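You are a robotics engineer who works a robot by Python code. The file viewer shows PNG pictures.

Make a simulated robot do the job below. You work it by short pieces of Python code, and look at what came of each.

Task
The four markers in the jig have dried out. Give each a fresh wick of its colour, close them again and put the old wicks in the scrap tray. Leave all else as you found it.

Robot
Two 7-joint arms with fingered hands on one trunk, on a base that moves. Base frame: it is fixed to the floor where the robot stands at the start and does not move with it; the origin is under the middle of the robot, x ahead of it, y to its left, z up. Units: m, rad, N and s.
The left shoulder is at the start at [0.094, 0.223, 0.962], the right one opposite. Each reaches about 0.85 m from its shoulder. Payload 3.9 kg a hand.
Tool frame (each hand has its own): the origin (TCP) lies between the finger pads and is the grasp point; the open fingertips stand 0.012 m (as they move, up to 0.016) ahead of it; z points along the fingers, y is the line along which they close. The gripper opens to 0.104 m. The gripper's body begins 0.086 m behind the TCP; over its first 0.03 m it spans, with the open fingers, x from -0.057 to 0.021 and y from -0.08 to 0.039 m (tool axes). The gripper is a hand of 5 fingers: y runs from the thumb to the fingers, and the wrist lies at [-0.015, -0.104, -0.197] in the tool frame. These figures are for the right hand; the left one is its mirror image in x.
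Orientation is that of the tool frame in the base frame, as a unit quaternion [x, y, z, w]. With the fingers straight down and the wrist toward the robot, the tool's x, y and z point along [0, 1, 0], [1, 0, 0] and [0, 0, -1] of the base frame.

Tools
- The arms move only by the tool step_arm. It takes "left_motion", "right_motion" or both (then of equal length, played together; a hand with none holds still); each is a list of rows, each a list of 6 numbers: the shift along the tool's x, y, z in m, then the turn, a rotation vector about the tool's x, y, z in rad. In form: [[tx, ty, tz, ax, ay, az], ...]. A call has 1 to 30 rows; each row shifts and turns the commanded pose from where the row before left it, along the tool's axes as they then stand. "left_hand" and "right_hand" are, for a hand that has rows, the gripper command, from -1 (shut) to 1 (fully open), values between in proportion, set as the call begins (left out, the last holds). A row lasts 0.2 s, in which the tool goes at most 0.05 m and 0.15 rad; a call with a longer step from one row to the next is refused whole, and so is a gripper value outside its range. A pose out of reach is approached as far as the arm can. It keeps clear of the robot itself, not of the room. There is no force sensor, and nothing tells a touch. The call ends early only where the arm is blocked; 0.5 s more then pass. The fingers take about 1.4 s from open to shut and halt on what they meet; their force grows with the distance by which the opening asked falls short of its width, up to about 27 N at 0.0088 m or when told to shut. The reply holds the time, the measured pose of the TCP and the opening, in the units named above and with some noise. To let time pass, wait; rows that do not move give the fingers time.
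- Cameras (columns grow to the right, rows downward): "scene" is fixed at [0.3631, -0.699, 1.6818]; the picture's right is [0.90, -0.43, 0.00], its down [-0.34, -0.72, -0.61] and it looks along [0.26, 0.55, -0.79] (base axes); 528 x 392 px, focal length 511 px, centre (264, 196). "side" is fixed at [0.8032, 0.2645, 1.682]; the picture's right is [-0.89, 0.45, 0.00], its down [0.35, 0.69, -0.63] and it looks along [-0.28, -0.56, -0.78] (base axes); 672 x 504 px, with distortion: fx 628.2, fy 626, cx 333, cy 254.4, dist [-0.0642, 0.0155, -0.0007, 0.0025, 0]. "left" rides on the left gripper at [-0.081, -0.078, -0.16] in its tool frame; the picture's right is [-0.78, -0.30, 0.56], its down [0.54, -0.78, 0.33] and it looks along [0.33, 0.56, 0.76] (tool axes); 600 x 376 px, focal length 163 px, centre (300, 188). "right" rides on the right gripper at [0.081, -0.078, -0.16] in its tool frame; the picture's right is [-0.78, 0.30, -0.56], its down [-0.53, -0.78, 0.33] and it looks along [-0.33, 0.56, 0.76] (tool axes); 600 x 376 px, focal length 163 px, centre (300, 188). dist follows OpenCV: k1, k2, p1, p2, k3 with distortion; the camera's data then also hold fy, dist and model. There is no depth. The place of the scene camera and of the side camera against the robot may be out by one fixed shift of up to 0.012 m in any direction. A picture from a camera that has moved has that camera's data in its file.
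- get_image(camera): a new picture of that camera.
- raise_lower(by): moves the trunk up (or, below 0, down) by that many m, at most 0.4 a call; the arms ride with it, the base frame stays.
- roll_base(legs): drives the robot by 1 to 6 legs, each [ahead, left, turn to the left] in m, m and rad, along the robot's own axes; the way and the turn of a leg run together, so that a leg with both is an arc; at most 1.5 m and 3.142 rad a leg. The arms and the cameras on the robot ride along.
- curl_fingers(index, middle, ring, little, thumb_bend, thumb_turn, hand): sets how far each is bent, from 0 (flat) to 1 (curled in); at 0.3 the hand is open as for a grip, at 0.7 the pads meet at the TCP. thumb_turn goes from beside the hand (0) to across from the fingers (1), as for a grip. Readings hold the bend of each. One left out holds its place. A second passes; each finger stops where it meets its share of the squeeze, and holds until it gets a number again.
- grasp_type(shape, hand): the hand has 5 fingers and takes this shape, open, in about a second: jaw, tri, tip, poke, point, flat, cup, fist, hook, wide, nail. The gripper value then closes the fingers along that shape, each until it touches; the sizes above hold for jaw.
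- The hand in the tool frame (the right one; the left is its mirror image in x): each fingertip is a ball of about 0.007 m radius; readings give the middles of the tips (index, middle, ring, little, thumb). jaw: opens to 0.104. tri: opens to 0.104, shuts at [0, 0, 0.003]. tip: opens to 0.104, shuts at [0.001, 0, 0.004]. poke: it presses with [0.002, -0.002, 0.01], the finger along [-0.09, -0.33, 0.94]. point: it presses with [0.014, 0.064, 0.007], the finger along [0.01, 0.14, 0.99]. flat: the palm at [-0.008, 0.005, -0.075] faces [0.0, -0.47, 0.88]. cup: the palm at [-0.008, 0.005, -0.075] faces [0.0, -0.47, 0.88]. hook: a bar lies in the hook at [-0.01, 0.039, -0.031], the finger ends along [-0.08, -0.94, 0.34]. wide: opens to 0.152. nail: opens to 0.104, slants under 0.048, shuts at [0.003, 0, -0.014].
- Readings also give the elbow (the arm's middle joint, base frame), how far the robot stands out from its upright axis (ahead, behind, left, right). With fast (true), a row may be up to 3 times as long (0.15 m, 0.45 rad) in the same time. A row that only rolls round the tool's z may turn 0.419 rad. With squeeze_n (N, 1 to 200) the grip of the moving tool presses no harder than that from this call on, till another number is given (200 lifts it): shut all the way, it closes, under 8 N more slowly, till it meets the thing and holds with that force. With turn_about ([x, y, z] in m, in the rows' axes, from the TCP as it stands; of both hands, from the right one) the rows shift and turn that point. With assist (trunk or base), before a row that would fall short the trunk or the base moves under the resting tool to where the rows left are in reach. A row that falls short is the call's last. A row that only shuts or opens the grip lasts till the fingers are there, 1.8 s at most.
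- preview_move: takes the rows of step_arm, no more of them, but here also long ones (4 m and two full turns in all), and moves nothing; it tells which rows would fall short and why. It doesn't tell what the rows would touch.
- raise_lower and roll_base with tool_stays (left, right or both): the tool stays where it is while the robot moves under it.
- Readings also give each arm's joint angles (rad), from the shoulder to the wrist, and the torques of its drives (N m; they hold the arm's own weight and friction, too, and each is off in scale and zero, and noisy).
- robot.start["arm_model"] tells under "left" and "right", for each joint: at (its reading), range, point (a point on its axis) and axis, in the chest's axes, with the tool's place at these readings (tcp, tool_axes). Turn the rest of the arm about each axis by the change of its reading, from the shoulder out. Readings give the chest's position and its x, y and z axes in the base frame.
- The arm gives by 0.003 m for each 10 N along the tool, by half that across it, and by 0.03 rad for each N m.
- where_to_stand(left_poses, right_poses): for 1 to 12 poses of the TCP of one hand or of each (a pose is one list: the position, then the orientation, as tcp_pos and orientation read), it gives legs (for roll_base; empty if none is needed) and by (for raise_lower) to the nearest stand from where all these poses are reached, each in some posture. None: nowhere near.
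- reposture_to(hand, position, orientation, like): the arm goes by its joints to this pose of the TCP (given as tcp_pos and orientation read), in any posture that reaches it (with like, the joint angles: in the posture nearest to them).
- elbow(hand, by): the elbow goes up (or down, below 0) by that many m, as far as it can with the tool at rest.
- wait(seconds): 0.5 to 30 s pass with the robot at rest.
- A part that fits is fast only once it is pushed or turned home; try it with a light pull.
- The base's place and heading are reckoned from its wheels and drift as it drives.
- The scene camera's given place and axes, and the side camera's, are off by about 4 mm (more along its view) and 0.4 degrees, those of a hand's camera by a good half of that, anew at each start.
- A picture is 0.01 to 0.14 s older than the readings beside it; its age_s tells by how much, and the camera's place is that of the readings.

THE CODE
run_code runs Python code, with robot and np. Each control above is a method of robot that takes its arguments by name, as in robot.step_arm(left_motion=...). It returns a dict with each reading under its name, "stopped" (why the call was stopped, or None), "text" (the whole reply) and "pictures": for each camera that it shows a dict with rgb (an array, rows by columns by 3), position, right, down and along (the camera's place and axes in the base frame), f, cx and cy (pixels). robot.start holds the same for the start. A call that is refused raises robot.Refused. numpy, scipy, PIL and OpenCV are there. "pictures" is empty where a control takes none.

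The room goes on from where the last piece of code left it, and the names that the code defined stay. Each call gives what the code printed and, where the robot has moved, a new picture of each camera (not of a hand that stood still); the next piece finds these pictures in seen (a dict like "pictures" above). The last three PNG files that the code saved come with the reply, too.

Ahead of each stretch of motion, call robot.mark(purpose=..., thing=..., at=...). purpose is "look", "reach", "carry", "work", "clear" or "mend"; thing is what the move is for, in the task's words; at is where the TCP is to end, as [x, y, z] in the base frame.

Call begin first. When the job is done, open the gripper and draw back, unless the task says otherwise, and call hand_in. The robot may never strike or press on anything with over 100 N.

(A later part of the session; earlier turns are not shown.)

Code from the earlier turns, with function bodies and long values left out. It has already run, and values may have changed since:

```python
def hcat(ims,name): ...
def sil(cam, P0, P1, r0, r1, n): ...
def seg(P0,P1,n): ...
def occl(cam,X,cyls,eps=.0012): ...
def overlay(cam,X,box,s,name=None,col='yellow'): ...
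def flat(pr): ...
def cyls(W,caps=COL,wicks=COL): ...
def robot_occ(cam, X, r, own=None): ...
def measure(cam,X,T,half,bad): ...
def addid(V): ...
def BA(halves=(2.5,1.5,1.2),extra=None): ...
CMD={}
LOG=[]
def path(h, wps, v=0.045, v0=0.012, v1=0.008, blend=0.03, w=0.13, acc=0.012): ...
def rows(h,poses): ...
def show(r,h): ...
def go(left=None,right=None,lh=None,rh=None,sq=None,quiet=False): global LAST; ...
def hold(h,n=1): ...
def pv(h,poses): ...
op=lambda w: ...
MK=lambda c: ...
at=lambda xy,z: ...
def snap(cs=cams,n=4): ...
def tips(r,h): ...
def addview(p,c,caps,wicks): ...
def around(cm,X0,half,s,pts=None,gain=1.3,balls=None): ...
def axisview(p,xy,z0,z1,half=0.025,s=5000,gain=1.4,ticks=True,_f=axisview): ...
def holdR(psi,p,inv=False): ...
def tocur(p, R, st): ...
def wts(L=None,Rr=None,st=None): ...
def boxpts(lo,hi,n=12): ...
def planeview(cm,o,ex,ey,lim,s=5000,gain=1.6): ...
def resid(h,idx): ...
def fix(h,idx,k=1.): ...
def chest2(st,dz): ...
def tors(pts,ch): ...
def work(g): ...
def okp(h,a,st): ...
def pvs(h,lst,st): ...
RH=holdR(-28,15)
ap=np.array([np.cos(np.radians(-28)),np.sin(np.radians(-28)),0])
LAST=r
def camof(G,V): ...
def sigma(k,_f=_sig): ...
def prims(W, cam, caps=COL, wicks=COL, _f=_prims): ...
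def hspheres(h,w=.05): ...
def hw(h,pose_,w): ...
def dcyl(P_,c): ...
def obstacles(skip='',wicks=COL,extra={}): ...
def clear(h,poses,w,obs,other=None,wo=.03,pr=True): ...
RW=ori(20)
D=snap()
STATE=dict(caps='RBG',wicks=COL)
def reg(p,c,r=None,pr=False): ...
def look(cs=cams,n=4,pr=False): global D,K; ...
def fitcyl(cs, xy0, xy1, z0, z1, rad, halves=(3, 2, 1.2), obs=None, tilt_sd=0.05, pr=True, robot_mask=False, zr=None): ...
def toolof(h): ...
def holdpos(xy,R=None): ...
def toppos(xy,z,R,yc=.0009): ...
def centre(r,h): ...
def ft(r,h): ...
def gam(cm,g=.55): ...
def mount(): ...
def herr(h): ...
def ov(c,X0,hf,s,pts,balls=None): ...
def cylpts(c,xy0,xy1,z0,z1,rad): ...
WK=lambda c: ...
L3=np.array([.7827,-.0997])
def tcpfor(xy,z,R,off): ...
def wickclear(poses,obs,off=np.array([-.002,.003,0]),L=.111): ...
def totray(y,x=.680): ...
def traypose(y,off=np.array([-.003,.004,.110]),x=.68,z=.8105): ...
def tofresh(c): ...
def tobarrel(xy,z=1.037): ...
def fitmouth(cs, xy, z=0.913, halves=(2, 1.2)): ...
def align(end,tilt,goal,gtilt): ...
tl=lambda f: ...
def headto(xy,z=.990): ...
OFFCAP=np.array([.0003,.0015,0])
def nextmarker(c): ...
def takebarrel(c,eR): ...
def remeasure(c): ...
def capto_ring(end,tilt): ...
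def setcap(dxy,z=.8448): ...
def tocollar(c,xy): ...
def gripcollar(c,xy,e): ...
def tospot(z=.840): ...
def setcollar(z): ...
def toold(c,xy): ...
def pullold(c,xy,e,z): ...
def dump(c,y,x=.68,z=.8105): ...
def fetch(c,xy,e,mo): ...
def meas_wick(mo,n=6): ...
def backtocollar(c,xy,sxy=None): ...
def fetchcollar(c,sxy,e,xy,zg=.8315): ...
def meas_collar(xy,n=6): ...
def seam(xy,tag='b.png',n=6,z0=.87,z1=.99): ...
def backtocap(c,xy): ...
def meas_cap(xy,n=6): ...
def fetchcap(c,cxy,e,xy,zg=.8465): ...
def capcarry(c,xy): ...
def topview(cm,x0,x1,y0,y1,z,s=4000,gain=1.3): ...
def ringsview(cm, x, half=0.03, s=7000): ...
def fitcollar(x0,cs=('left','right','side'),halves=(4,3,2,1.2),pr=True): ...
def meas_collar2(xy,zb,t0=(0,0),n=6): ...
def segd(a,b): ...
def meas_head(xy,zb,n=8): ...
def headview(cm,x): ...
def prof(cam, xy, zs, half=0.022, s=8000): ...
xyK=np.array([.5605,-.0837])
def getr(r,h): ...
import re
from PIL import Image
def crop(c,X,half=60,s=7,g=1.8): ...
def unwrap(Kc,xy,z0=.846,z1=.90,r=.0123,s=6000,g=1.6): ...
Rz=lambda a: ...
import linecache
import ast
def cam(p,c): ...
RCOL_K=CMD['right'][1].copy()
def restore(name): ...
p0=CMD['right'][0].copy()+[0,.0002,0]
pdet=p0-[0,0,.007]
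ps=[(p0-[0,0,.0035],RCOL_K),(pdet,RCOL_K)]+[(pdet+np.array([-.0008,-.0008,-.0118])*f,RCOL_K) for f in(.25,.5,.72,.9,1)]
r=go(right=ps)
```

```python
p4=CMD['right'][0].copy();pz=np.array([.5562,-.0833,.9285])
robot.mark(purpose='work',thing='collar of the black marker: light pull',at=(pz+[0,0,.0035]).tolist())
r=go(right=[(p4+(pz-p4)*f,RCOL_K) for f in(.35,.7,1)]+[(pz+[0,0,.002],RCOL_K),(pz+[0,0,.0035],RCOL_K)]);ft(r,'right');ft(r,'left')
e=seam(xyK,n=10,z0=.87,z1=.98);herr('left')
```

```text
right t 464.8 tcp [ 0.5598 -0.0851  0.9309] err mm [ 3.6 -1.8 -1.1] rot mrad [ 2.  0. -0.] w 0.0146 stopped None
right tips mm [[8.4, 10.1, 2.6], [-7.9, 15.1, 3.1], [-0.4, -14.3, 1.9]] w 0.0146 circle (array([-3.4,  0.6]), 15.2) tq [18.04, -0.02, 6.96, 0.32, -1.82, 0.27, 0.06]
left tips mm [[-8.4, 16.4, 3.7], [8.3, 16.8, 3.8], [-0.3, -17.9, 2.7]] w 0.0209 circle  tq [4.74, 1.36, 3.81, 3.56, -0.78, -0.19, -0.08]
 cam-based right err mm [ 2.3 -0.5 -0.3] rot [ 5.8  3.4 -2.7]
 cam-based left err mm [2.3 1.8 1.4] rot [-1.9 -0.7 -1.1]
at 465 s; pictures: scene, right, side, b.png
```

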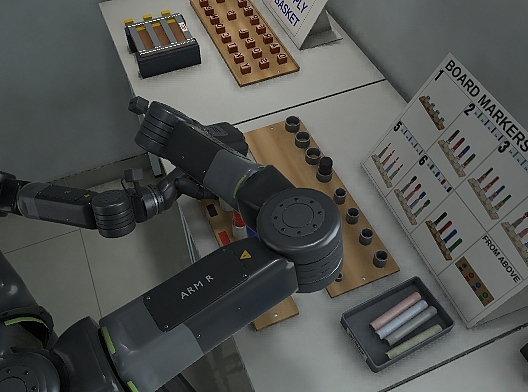

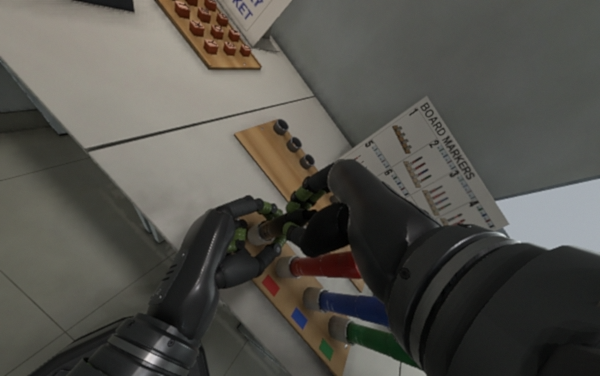

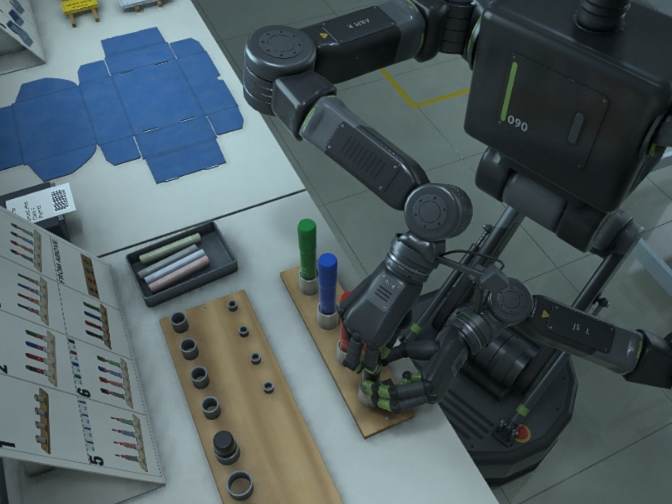

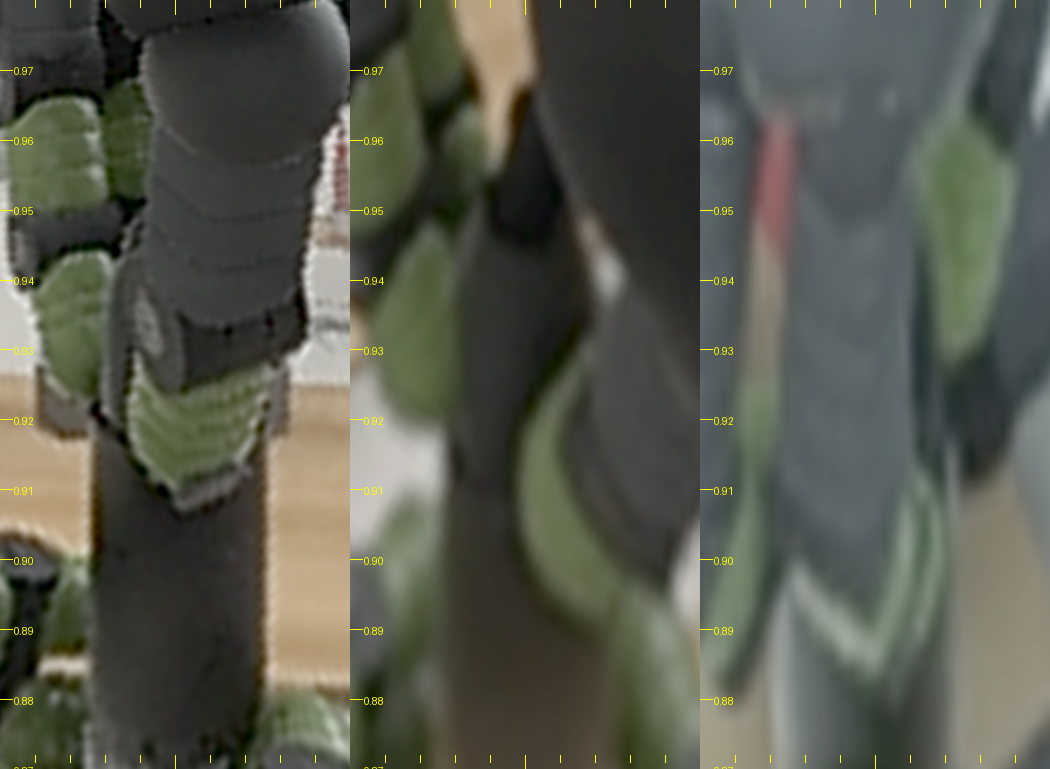

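```python
robot.mark(purpose="clear",thing="collar of the black marker",at=at(CMD['right'][0],1.0).tolist())
r=go(right=[(CMD['right'][0]-[0,0,.002],RCOL_K)],rh=op(.044))
r=go(right=hold('right'))
print(r['right_width'])
p0=CMD['right'][0];pt=tcpfor(L3,.880,RW,OFFCAP)
pl=path('right',[(at(p0,1.005),RW),(np.array([.68,.5*(p0[1]+pt[1]),1.0]),RW),(at(pt,.94),RW),(pt,RW)],blend=.03,v0=.008)
clear('right',pl,.044,obstacles('K',wicks='',extra=dict(old=(*xyK,.8,.965,.006))))
assert r['right_width']>.035
robot.mark(purpose="reach",thing="cap of the black marker",at=at(pt,.8455).tolist())
r=go(right=pl)
look(n=6);e=herr('right')
cx=fitcyl(['right','side','scene'],L3,L3,.838,.856,.0137,tilt_sd=.02,robot_mask=True)
hcat([axisview(gam(K[k]),L3,.79,.89,half=.025,s=7000,gain=1.1) for k in('side','right','scene')],'a.png')
hcat([axisview(gam(K[k]),xyK,.87,.98,half=.025,s=7000,gain=1.3) for k in('left','side')],'b.png')
```

```text
right t 465.6 tcp [ 0.5587 -0.0837  0.9322] err mm [ 2.5 -0.4  2.2] rot mrad [ 5.  1. -0.] w 0.0198 stopped None
right t 466.6 tcp [ 0.5586 -0.0839  0.9321] err mm [ 2.4 -0.6  2.1] rot mrad [ 5.  1. -0.] w 0.0456 stopped None
0.0456
right 11 rows; clearance mm [('old', 11, 0), ('markerR', 21, 0), ('hand', 36, 0), ('table', 60, 10)]
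right t 469.8 tcp [ 0.7831 -0.1021  0.8821] err mm [ 1.7 -1.6  2.1] rot mrad [ 3.  5. -1.] w 0.0461 stopped None
 cam-based right err mm [1.5 0.2 2.3] rot [3.7 6.8 0.3]
axis z0.838 [ 0.783  -0.0998] z0.856 [ 0.7831 -0.0998] r 0.0137 tilt mrad [1. 1.] sd [0.4 0.5 0.4 0.5] {'right': (12, 0.08), 'side': (12, 0.1), 'scene': (0, None)}
at 470 s; pictures: scene, right, side, a.png, b.png
```

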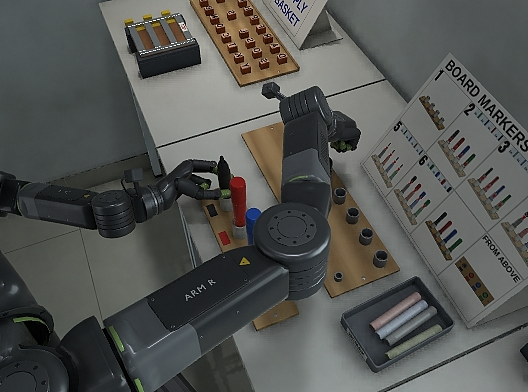

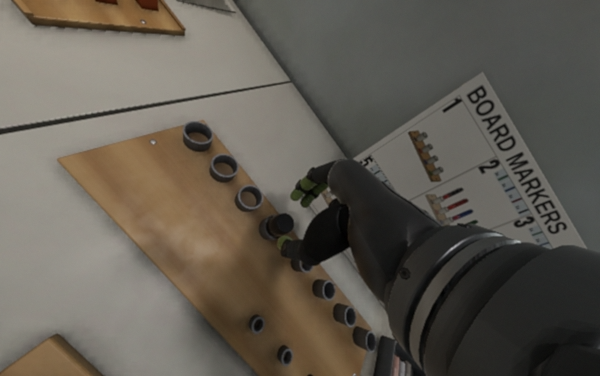

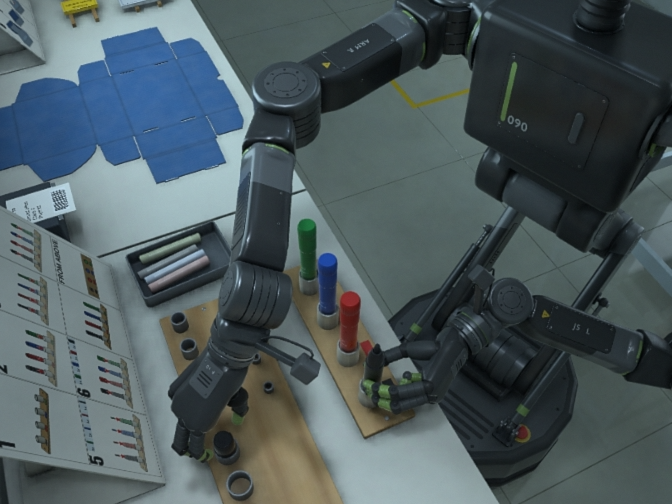

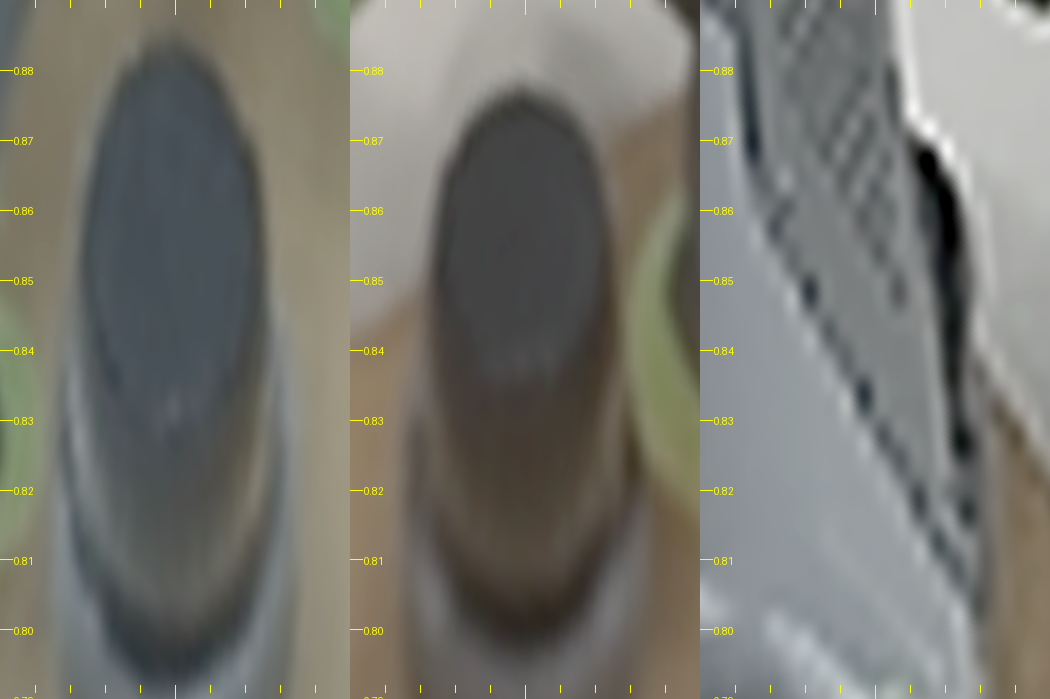

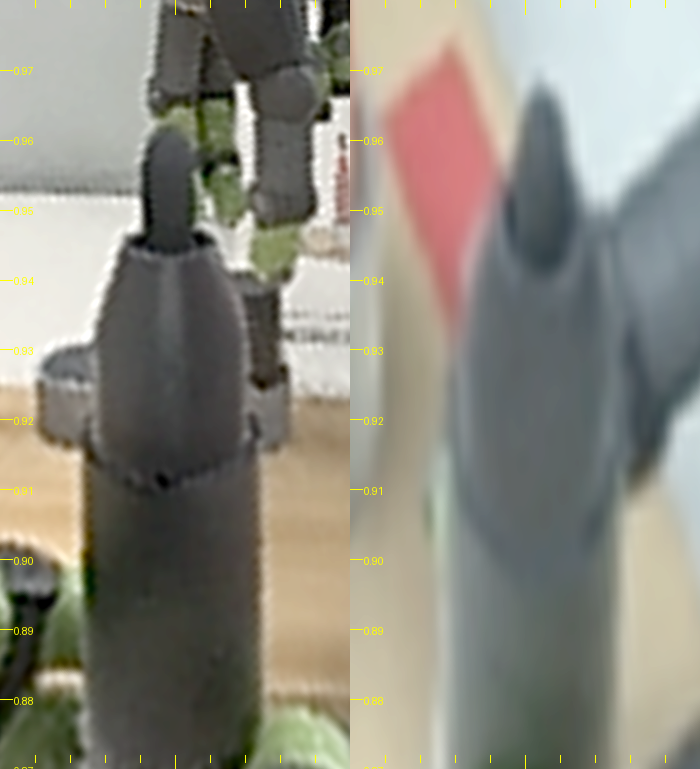

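```python
cxy=cx(.846)
robot.mark(purpose="reach",thing="cap of the black marker",at=at(tcpfor(cxy,.8455,RW,OFFCAP),.8455).tolist())
r=go(right=path('right',[(tcpfor(cxy,.8455,RW,OFFCAP)-e*[1,1,0],RW)],v=.016))
r=go(right=hold('right'),rh=op(.0150));ft(r,'right')
p0=CMD['right'][0];pt=tcpfor(xyK,1.013,RW,OFFCAP)-np.array([.0022,0,0])
pl=path('right',[(at(p0,.94),RW),(np.array([.70,.5*(p0[1]+pt[1]),1.035]),RW),(at(pt,1.035),RW),(pt,RW)],blend=.03,v0=.005,acc=.008)
OB=obstacles('K',wicks='',extra=dict(old=(*xyK,.8,.965,.004)))
clear('right',pl,.025,OB);wickclear(pl,OB,off=OFFCAP,L=.042)
robot.mark(purpose="carry",thing="cap of the black marker",at=at(pt,.96).tolist())
r=go(right=pl);ft(r,'right')
out=meas_cap(xyK)
```

```text
right t 471.1 tcp [ 0.7821 -0.101   0.8465] err mm [ 1.9 -0.2  1. ] rot mrad [ 3.  5. -1.] w 0.0461 stopped None
right t 472.6 tcp [ 0.7819 -0.1009  0.8464] err mm [ 1.7 -0.1  0.9] rot mrad [ 3.  5. -1.] w 0.0201 stopped None
right tips mm [[8.5, 15.1, 3.1], [-7.9, 17.5, 3.6], [0.7, -18.4, 3.3]] w 0.0201 circle (array([-2.1, -0.1]), 18.5) tq [20.9, -0.43, 4.82, 0.46, -0.75, -0.52, 0.02]
right 13 rows; clearance mm [('table', 34, 0), ('old', 39, 12), ('markerR', 62, 12), ('hand', 101, 12)]
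  wick clearance [('old', 4, 12), ('markerR', 53, 12), ('sleeveK', 123, 12)]
right t 475.7 tcp [ 0.5594 -0.0859  1.0143] err mm [ 2.4 -1.4  1.3] rot mrad [-0.  3. -1.] w 0.0201 stopped None
right tips mm [[8.0, 15.7, 4.2], [-7.9, 17.5, 3.6], [0.6, -18.9, 3.1]] w 0.0201 circle (array([-1.9, -0.3]), 18.8) tq [16.54, 0.83, 6.39, -0.23, -1.03, -0.19, -0.05]
 cam-based right err mm [1.9 0.1 1.9] rot [-1.   5.4 -2.2]
axis z0.885 [ 0.5609 -0.0826] z0.915 [ 0.5609 -0.0823] r 0.0127 tilt mrad [ 0. 12.] sd [0.3 0.2 0.3 0.2] {'left': (24, 0.13), 'right': (17, 0.23), 'side': (23, 0.18)}
axis z0.975 [ 0.5599 -0.0849] z1.015 [ 0.5603 -0.0848] r 0.0138 tilt mrad [9. 4.] sd [0.4 0.1 0.4 0.3] {'left': (23, 0.11), 'right': (14, 0.24), 'side': (14, 0.13)}
bottom z~0.9734 off mm [-0.9 -2.8] tool says [ 0.5599 -0.0836  0.9734]
at 476 s; pictures: scene, right, side, b.png
```

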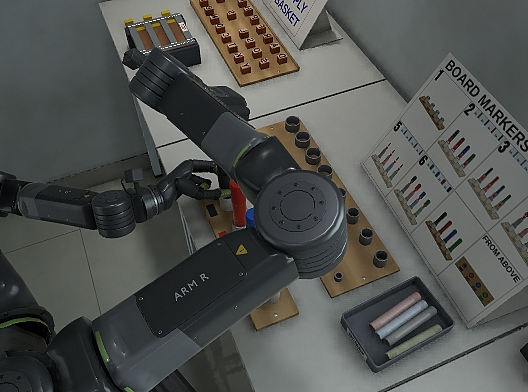

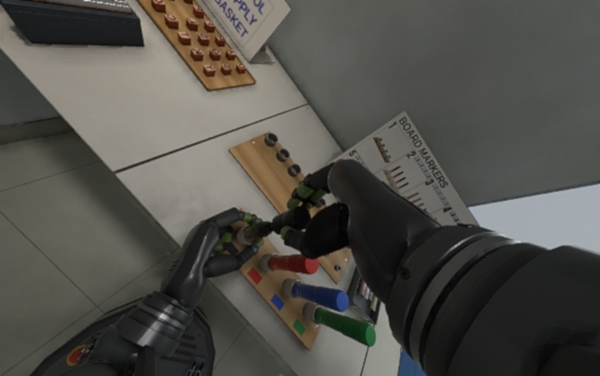

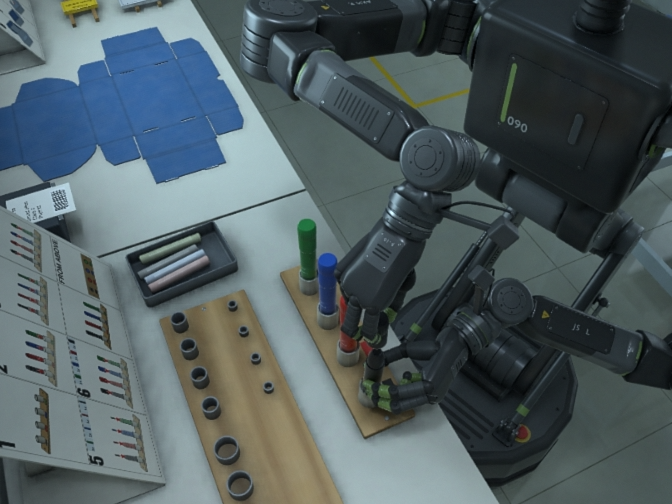

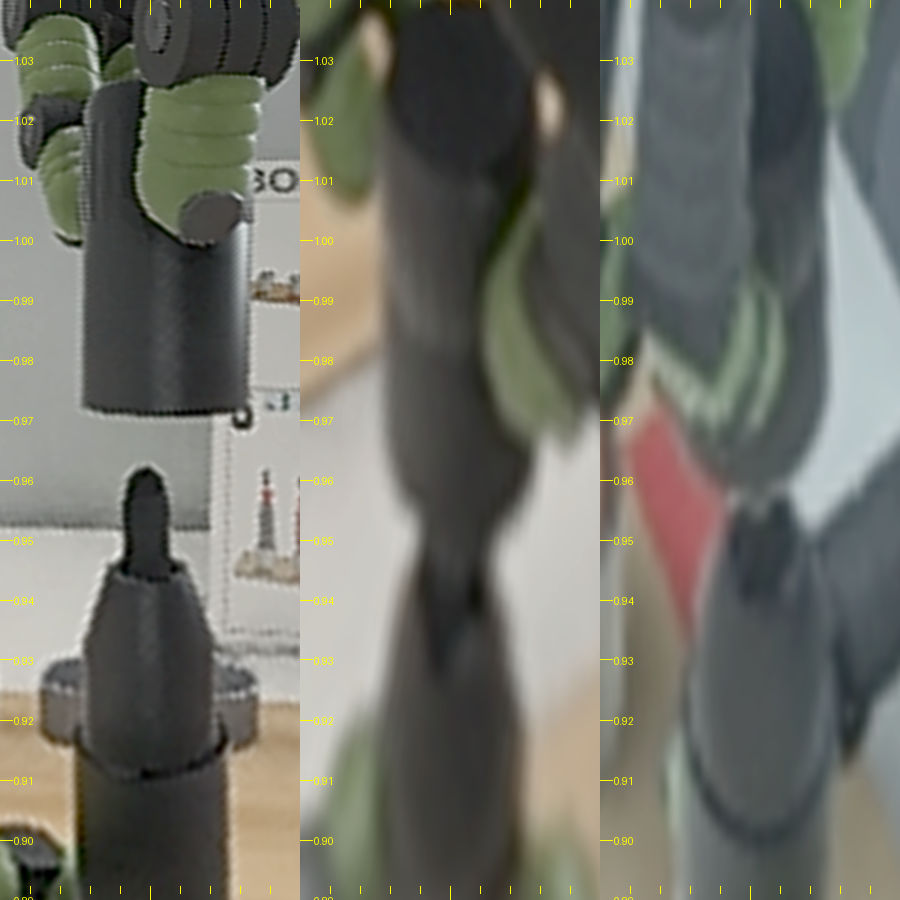

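```python
print(LAST['t'],CMD['right'][0],CMD['left'][0],len(LOG))
bx,cx,zb=meas_cap(xyK,n=12)
ux=fitcyl(['left','right','side'],bx(.92),bx(.92),.920,.933,.0108,tilt_sd=.015)
herr('left')
print(prof('left',xyK,[.885,.892,.905,.91,.975,.985,.995]))
hcat([axisview(gam(K[k]),xyK,.85,1.04,half=.025,s=5000,gain=1.2) for k in('left','right','side')],'b.png')
```

```text
475.7 [ 0.557  -0.0845  1.013 ] [ 0.5587 -0.0868  0.8769] 264
 cam-based right err mm [1.8 0.1 1.9] rot [-1.   5.4 -2.2]
axis z0.885 [ 0.5609 -0.0826] z0.915 [ 0.5609 -0.0823] r 0.0127 tilt mrad [-0. 12.] sd [0.3 0.2 0.3 0.2] {'left': (24, 0.13), 'right': (17, 0.22), 'side': (22, 0.21)}
axis z0.975 [ 0.5599 -0.0849] z1.015 [ 0.5603 -0.0848] r 0.0138 tilt mrad [8. 2.] sd [0.4 0.1 0.4 0.3] {'left': (24, 0.11), 'right': (14, 0.25), 'side': (14, 0.13)}
bottom z~0.9734 off mm [-0.9 -2.8] tool says [ 0.5599 -0.0836  0.9734]
axis z0.920 [ 0.5606 -0.082 ] z0.933 [ 0.5606 -0.082 ] r 0.0107 tilt mrad [ 1. -2.] sd [0.3 0.2 0.3 0.1] {'left': (24, 0.36), 'right': (24, 0.52), 'side': (17, 0.42)}
 cam-based left err mm [ 2.2  1.9 -1. ] rot [-1.1 -1.2  0.6]
[(0.885, -15.0, 11.9, -1.51), (0.892, -13.2, 11.6, -0.79), (0.905, -13.8, 11.5, -1.15), (0.91, -14.1, 11.6, -1.25), (0.975, -12.7, 15.0, 1.18), (0.985, -12.5, 15.2, 1.35), (0.995, -12.4, 15.5, 1.5)]
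at 476 s; pictures: b.png
```

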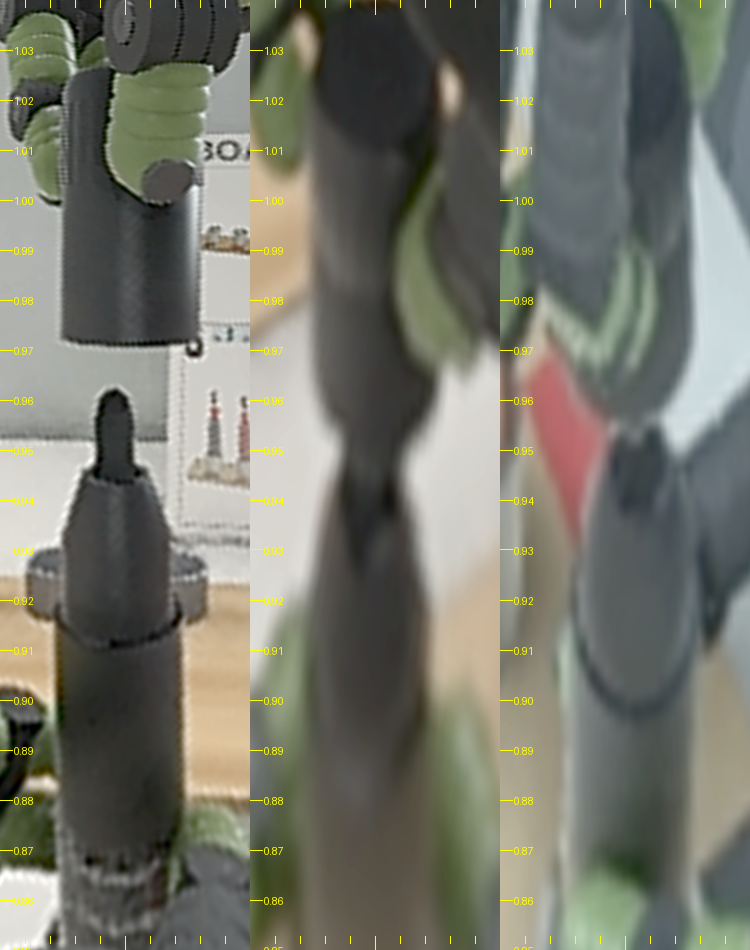

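```python
P_,_=toolof('right');er=P_-CMD['right'][0];zb0=.9728
end=at(cx(zb0),zb0)-er
er2=np.array([.0016,.0001,.0010])
pa,Ra=align(end,tl(cx),np.array([.5599,-.0822,.9205])-er2,np.array([-.002,.009]))
pm=pa+np.array([0,.0002,.036])
print(pa)
pl=path('right',[(pm,Ra),(pa,Ra)],v=.012,v0=.006,v1=.003,blend=.006,acc=.003)
robot.mark(purpose="carry",thing="cap of the black marker",at=pa.tolist())
r=go(right=pl);ft(r,'right')
e=seam(xyK,n=8,z0=.87,z1=.98)
print(prof('left',xyK,[.885,.892,.905,.91,.935,.942]))
```

```text
[ 0.5568 -0.0815  0.9616]
right t 477.2 tcp [ 0.5593 -0.0824  0.9645] err mm [ 2.5 -0.9  2.9] rot mrad [ 3.  8. -1.] w 0.021 stopped None
right tips mm [[8.2, 14.9, 3.1], [-9.5, 15.7, 3.8], [0.6, -18.9, 3.1]] w 0.021 circle (array([-1.4, -0.7]), 18.3) tq [17.02, -0.47, 6.28, -0.08, -1.31, -0.08, 0.01]
 cam-based right err mm [2.7 0.1 1.6] rot [ 3.8  9.5 -1.2]
[(0.885, -14.3, 11.3, -1.48), (0.892, -13.2, 11.2, -1.01), (0.905, -14.3, 11.1, -1.61), (0.91, -14.3, 10.9, -1.69), (0.935, -16.0, 11.2, -2.37), (0.942, -16.1, 11.5, -2.27)]
at 477 s; pictures: scene, right, side, b.png
```

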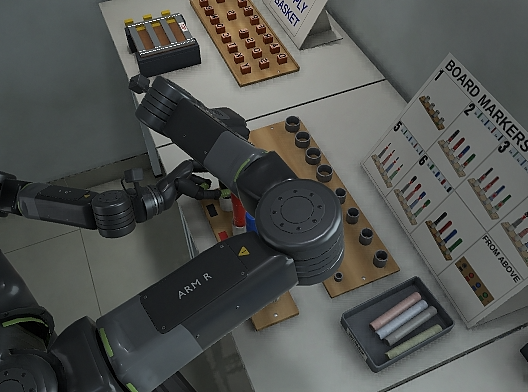

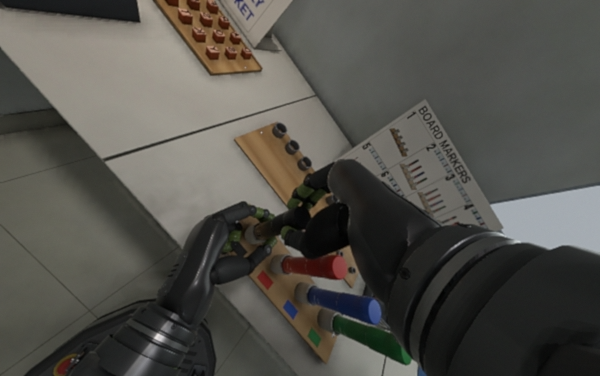

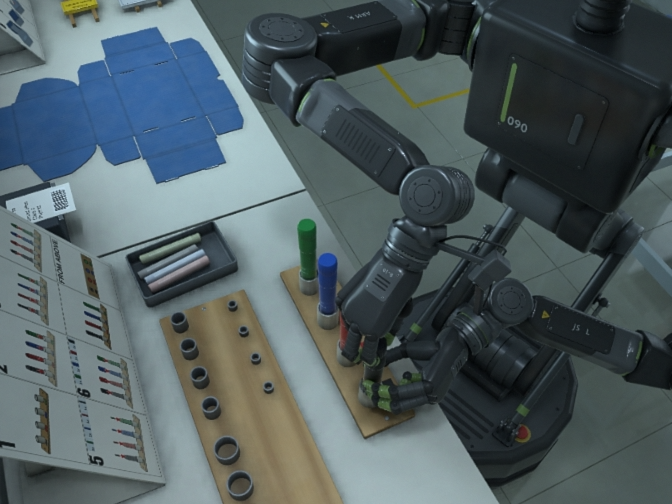

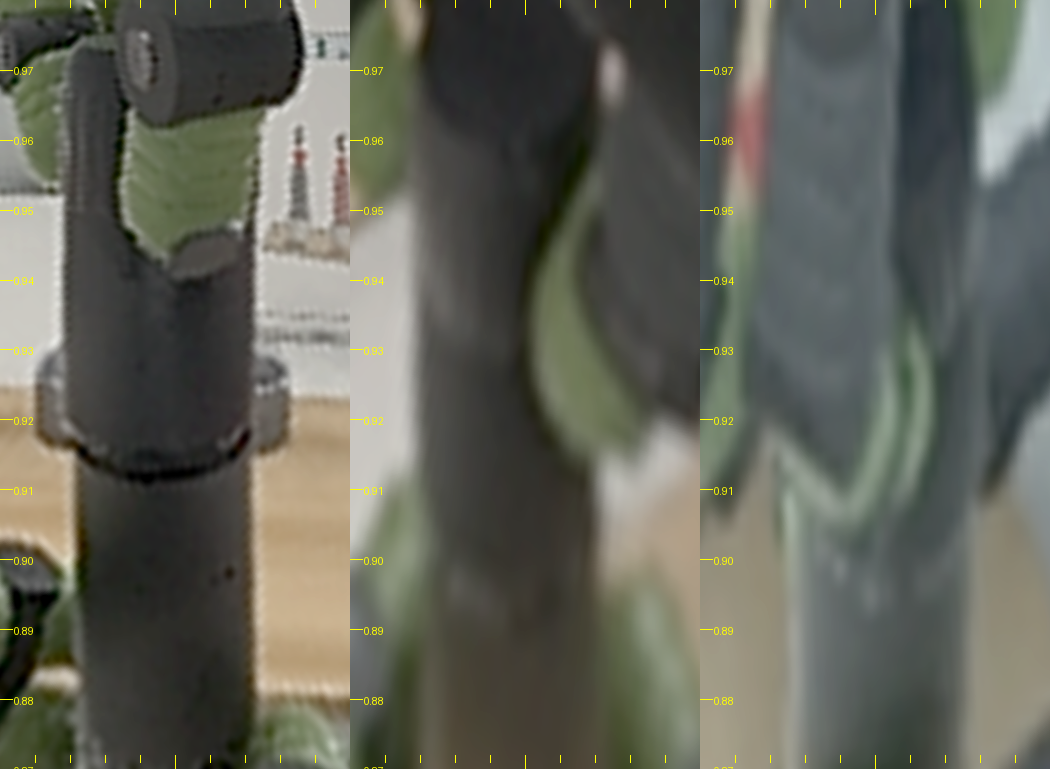

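```python
pcap=CMD['right'][0].copy();RCAP_K=CMD['right'][1].copy()
ps=[(pcap+np.array([-.0009,-.0012,-.0092])*f,RCAP_K) for f in(.25,.52,.76,.92,1)]
robot.mark(purpose="work",thing="cap of the black marker: press home",at=ps[-1][0].tolist())
r=go(right=ps);ft(r,'right')
e=seam(xyK,n=8,z0=.87,z1=.98)
print(prof('left',xyK,[.885,.892,.905,.91,.935,.942]))
```

```text
right t 478.6 tcp [ 0.5575 -0.0827  0.9585] err mm [ 1.6 -0.   6.1] rot mrad [ 6. -1. -4.] w 0.02 stopped None
right tips mm [[9.0, 14.1, 3.5], [-8.7, 16.9, 4.4], [-0.4, -18.6, 2.8]] w 0.02 circle (array([-2.4, -0.3]), 18.4) tq [12.77, -1.03, 3.68, 0.55, -0.04, -0.11, 0.0]
 cam-based right err mm [2.6 1.2 6.4] rot [ 7.4  0.4 -2.9]
[(0.885, -13.6, 11.9, -0.85), (0.892, -12.8, 11.8, -0.49), (0.905, -13.5, 11.7, -0.89), (0.91, -13.7, 11.8, -0.95), (0.935, -14.9, 12.4, -1.25), (0.942, -15.1, 12.3, -1.4)]
at 479 s; pictures: scene, right, side, b.png
```

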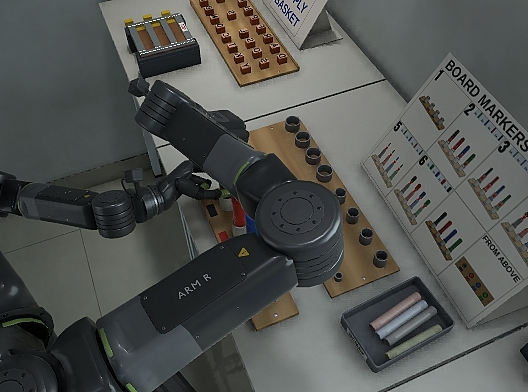

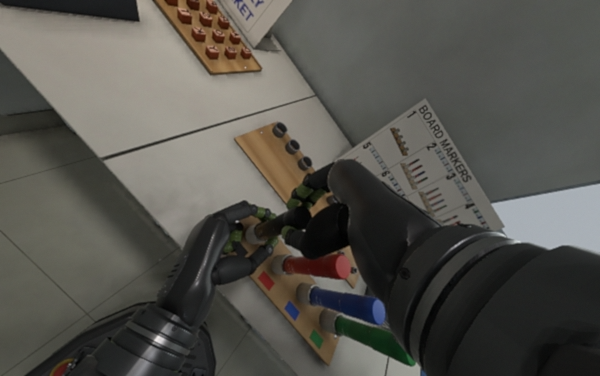

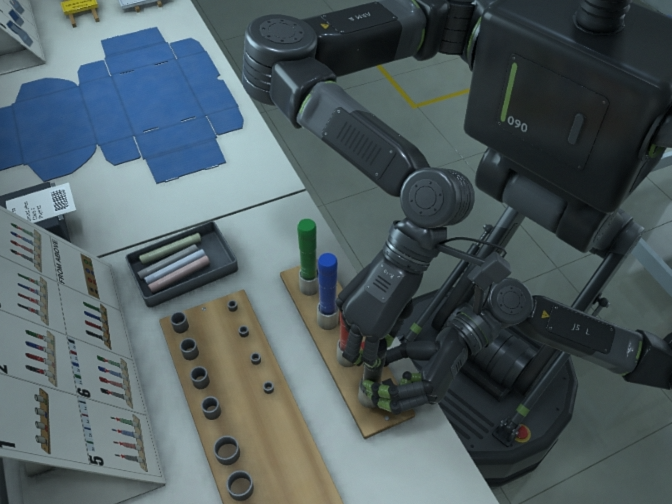

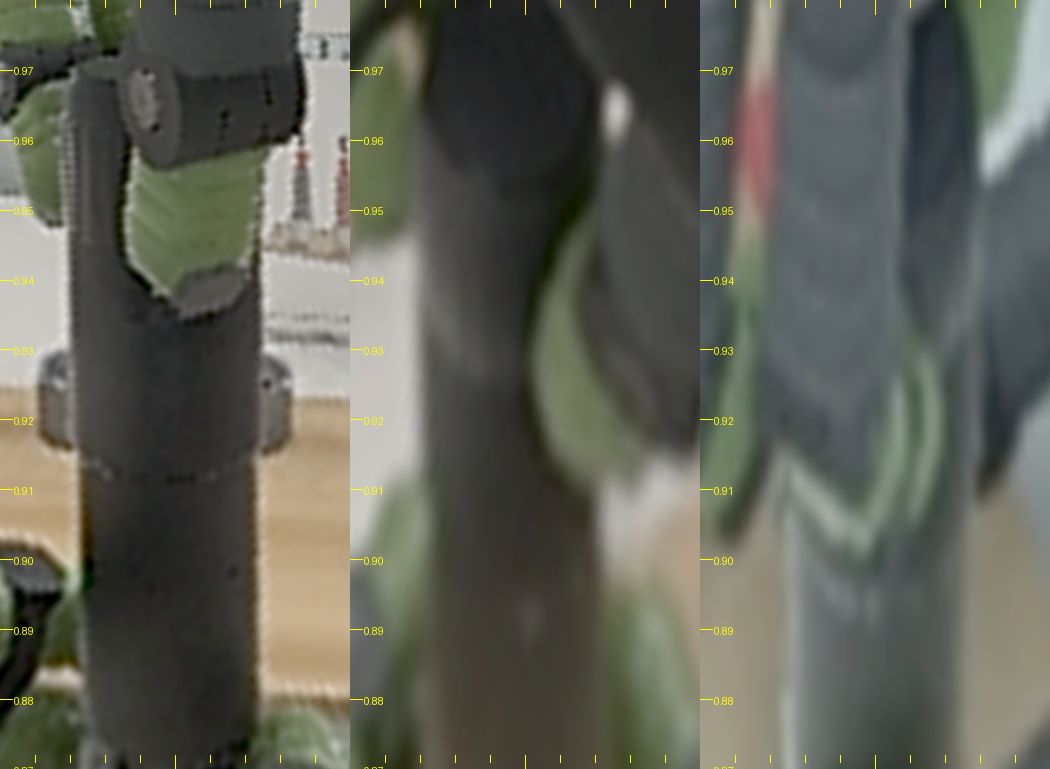

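```python
p4=CMD['right'][0]+np.array([-.0002,-.0002,-.002]);pz=np.array([.5562,-.0823,.9584])
ps=[(p4,RCAP_K),(p4,RCAP_K)]+[(p4+(pz-p4)*f,RCAP_K) for f in(.35,.7,1)]+[(pz+[0,0,.0016],RCAP_K),(pz+[0,0,.003],RCAP_K)]
robot.mark(purpose="work",thing="cap of the black marker: press home and light pull",at=ps[-1][0].tolist())
r=go(right=ps);ft(r,'right');ft(r,'left')
e=seam(xyK,n=10,z0=.87,z1=.98);herr('left')
print(prof('left',xyK,[.885,.892,.905,.91,.935,.942]))
```

```text
right t 480.6 tcp [ 0.5587 -0.0821  0.9623] err mm [2.5 0.2 0.9] rot mrad [ 4.  5. -1.] w 0.02 stopped None
right tips mm [[8.8, 15.3, 2.4], [-8.7, 16.9, 4.4], [0.1, -18.3, 3.8]] w 0.02 circle (array([-1.4,  0. ]), 18.4) tq [18.55, -0.07, 7.36, 0.03, -1.7, -0.02, 0.05]
left tips mm [[-8.9, 15.8, 4.0], [9.0, 17.1, 3.6], [-0.9, -18.3, 3.2]] w 0.0212 circle  tq [3.89, 2.12, 3.02, 4.74, -0.6, 0.26, -0.06]
 cam-based right err mm [1.5 0.  0.5] rot [6.3 2.7 0.1]
 cam-based left err mm [3.2 2.  2.8] rot [-0.4 -2.9 -1.2]
[(0.885, -12.3, 12.2, -0.07), (0.892, -13.8, 12.0, -0.88), (0.905, -13.4, 11.8, -0.8), (0.91, -13.5, 11.9, -0.77), (0.935, -14.7, 12.4, -1.15), (0.942, -14.9, 12.4, -1.25)]
at 481 s; pictures: scene, right, side, b.png
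```

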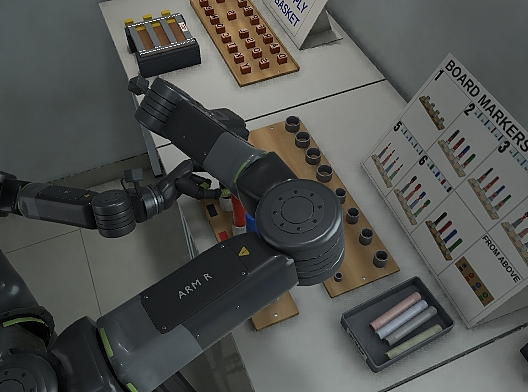

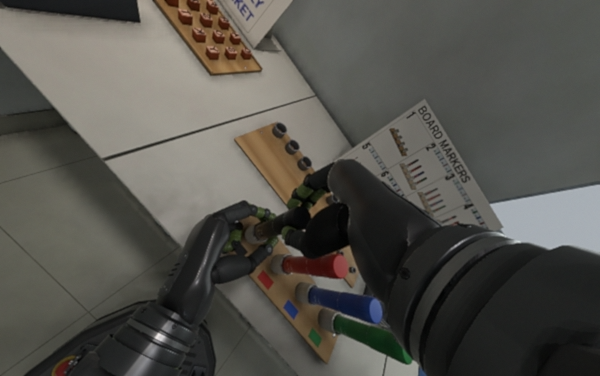

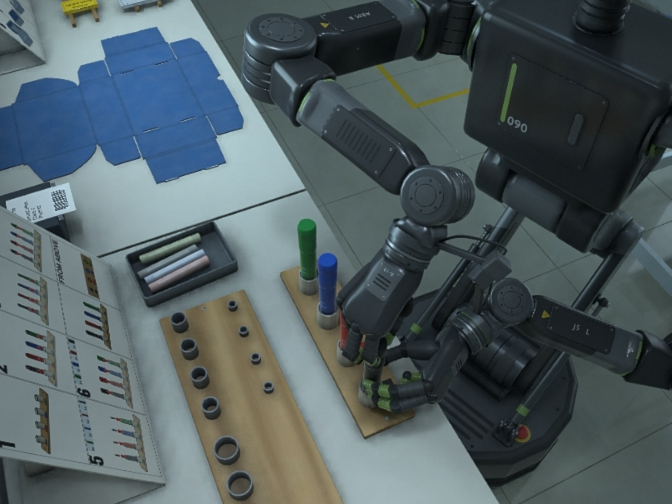

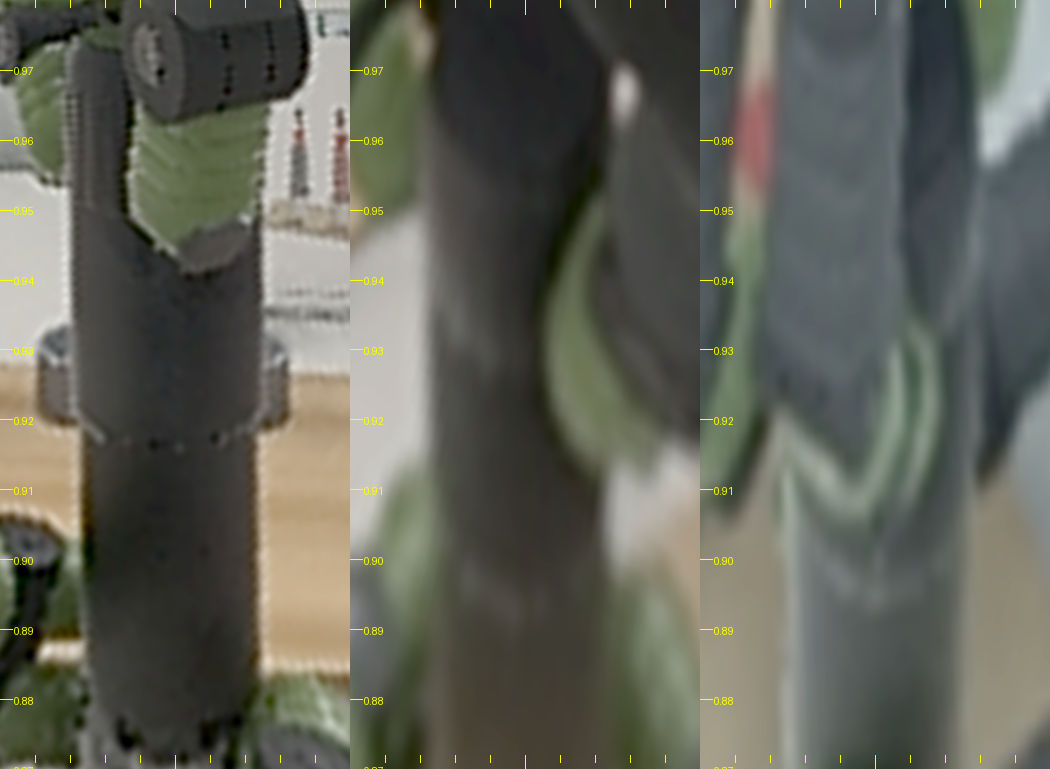

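```python
pr0=CMD['right'][0].copy();pl0=CMD['left'][0].copy()
pdn=np.array([.5564,-.0826,.9576])
pr_end=np.array([.48,-.20,1.12]);pl_end=pl0-.11*ap+np.array([0,0,.02])
# plan first
sv={h:[CMD[h][0].copy(),CMD[h][1].copy()] for h in CMD}
CMD['right']=[pdn,RCAP_K]
prr=path('right',[(at(pdn,1.06),RW),(pr_end,RW)],v=.035,v0=.008,blend=.035)
pll=path('left',[(pl0-.05*ap,RH),(pl_end,RH)],v=.022,v0=.006,blend=.02,acc=.006)
CMD.update(sv)
clear('right',prr,.046,obstacles('K',wicks=''))
pv('right',prr);pv('left',pll)
robot.mark(purpose="clear",thing="black marker",at=pr_end.tolist())
r=go(right=[((pr0+pdn)/2,RCAP_K),(pdn,RCAP_K)])
r=go(right=hold('right'),left=hold('left'),rh=op(.046),lh=op(.042))
print(r['right_width'],r['left_width'])
if min(r['right_width'],r['left_width'])<.036:
    r=go(right=hold('right'),left=hold('left'));print(r['right_width'],r['left_width'])
assert min(r['right_width'],r['left_width'])>.036
r=go(right=prr,left=pll)
STATE['caps']='KRBG'
look(n=12)
hcat([axisview(gam(K['left']),MK(c),.84,.99,half=.022,s=6000,gain=1.4 if c=='K' else 1.1) for c in 'KRBG'],'a.png')
hcat([axisview(gam(K['side']),MK(c),.84,1.01,half=.022,s=5000,gain=1.3 if c=='K' else 1.1) for c in 'KRBG'],'b.png')
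```

```text
right 9 rows; clearance mm [('markerR', 36, 0), ('hand', 63, 0), ('markerB', 99, 0), ('sleeveK', 114, 0)]
every row is in reach
right fingertips at the last pose, as now bent (base frame): [[0.493, -0.188, 1.118], [0.501, -0.203, 1.117], [0.486, -0.226, 1.187], [0.489, -0.237, 1.192], [0.464, -0.207, 1.119]]
every row is in reach
left fingertips at the last pose, as now bent (base frame): [[0.475, -0.024, 0.904], [0.471, -0.02, 0.887], [0.398, -0.005, 0.889], [0.391, -0.003, 0.879], [0.456, -0.052, 0.896]]
right t 482.3 tcp [ 0.5587 -0.0834  0.9595] err mm [ 2.3 -0.8  1.9] rot mrad [ 3.  1. -1.] w 0.0205 stopped None
left t 484.1 tcp [ 0.5589 -0.0861  0.8753] err mm [ 0.2  0.7 -1.6] rot mrad [-2.  2. -2.] w 0.0422 stopped None
right t 484.1 tcp [ 0.5593 -0.0834  0.9574] err mm [ 2.9 -0.8 -0.2] rot mrad [4. 5. 1.] w 0.0472 stopped None
0.0472 0.0422
left t 486.5 tcp [ 0.4604 -0.0355  0.8961] err mm [-1.2 -0.3 -0.8] rot mrad [ 0. -0.  0.] w 0.0422 stopped None
right t 486.5 tcp [ 0.4817 -0.2008  1.1217] err mm [ 1.7 -0.8  1.7] rot mrad [ 2. -1. -1.] w 0.0474 stopped None
at 486 s; pictures: scene, right, left, side, a.png, b.png
```

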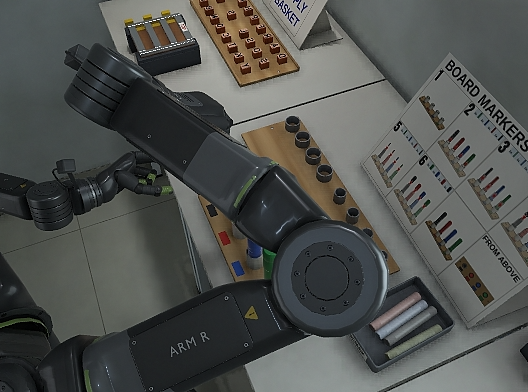

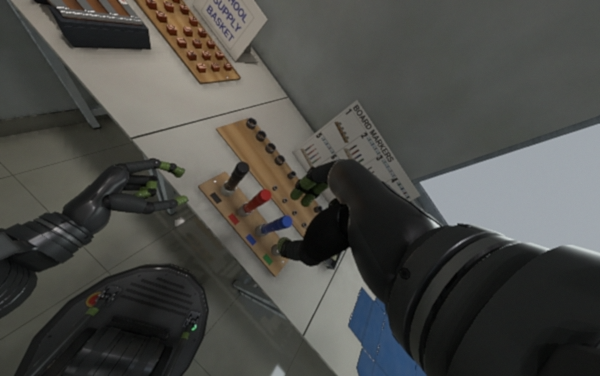

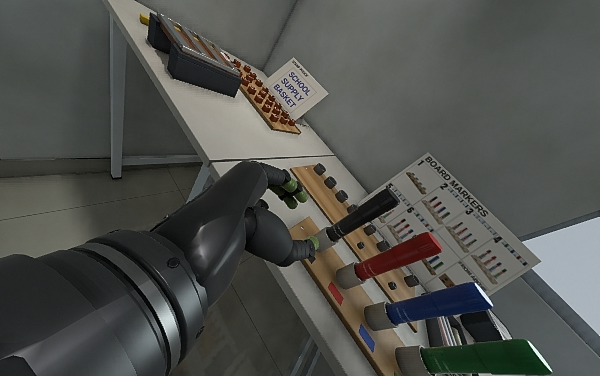

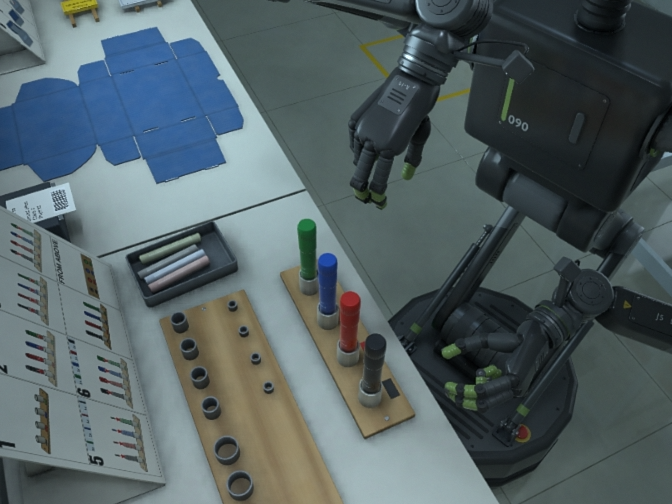

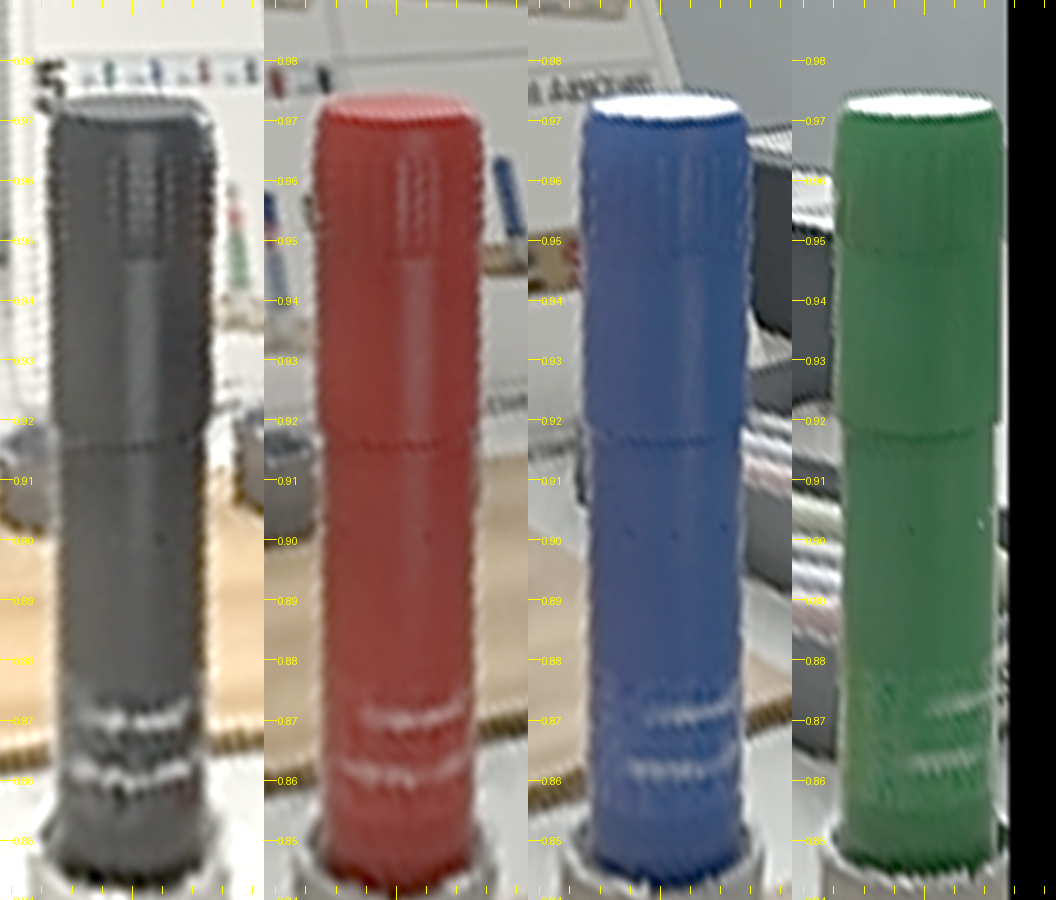

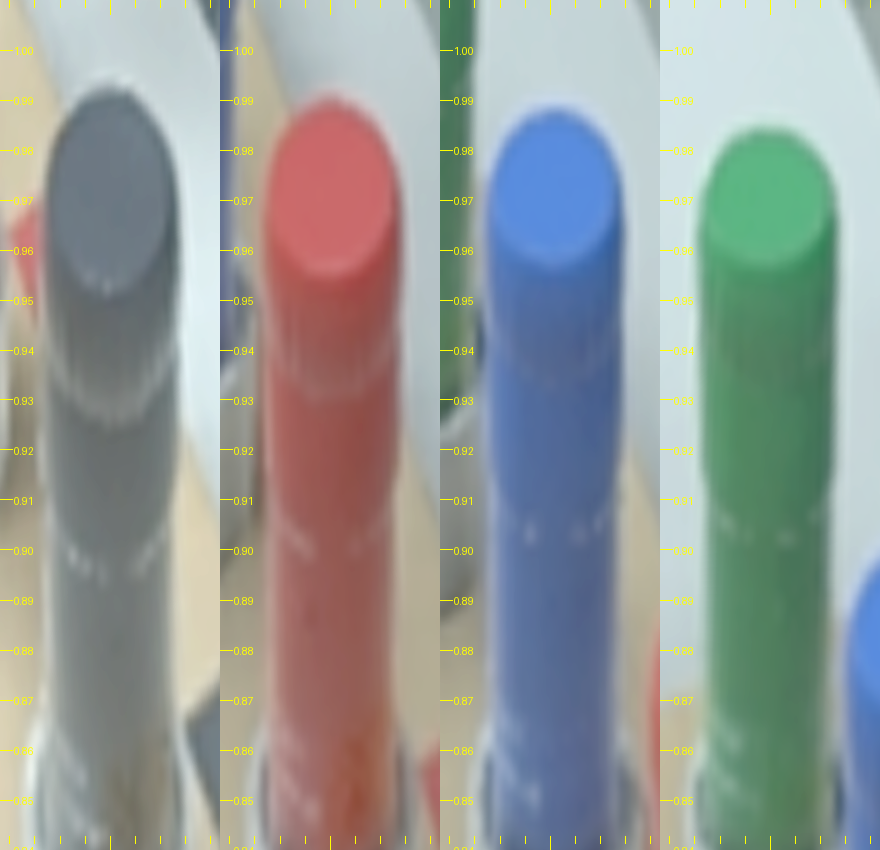

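```python
S0=robot.start['pictures']
a=np.asarray(S0['side']['rgb']);b=np.clip(np.asarray(D['side']['rgb']),0,255).astype(np.uint8)
Image.fromarray(np.concatenate([a,b],1)).save('a.png')
s=np.clip(np.asarray(D['scene']['rgb']),0,255).astype(np.uint8)
t1=Image.fromarray(b).crop((115,210,250,315)).resize((810,630),Image.BICUBIC)
t2=Image.fromarray(s).crop((330,272,465,377)).resize((810,630),Image.BICUBIC)
Image.fromarray(np.concatenate([np.array(t1),np.array(t2)],1)).save('b.png')
Image.fromarray(np.concatenate([np.asarray(S0['scene']['rgb']),s],1)).save('c.png')
```

```text
at 486 s; pictures: a.png, b.png, c.png
```

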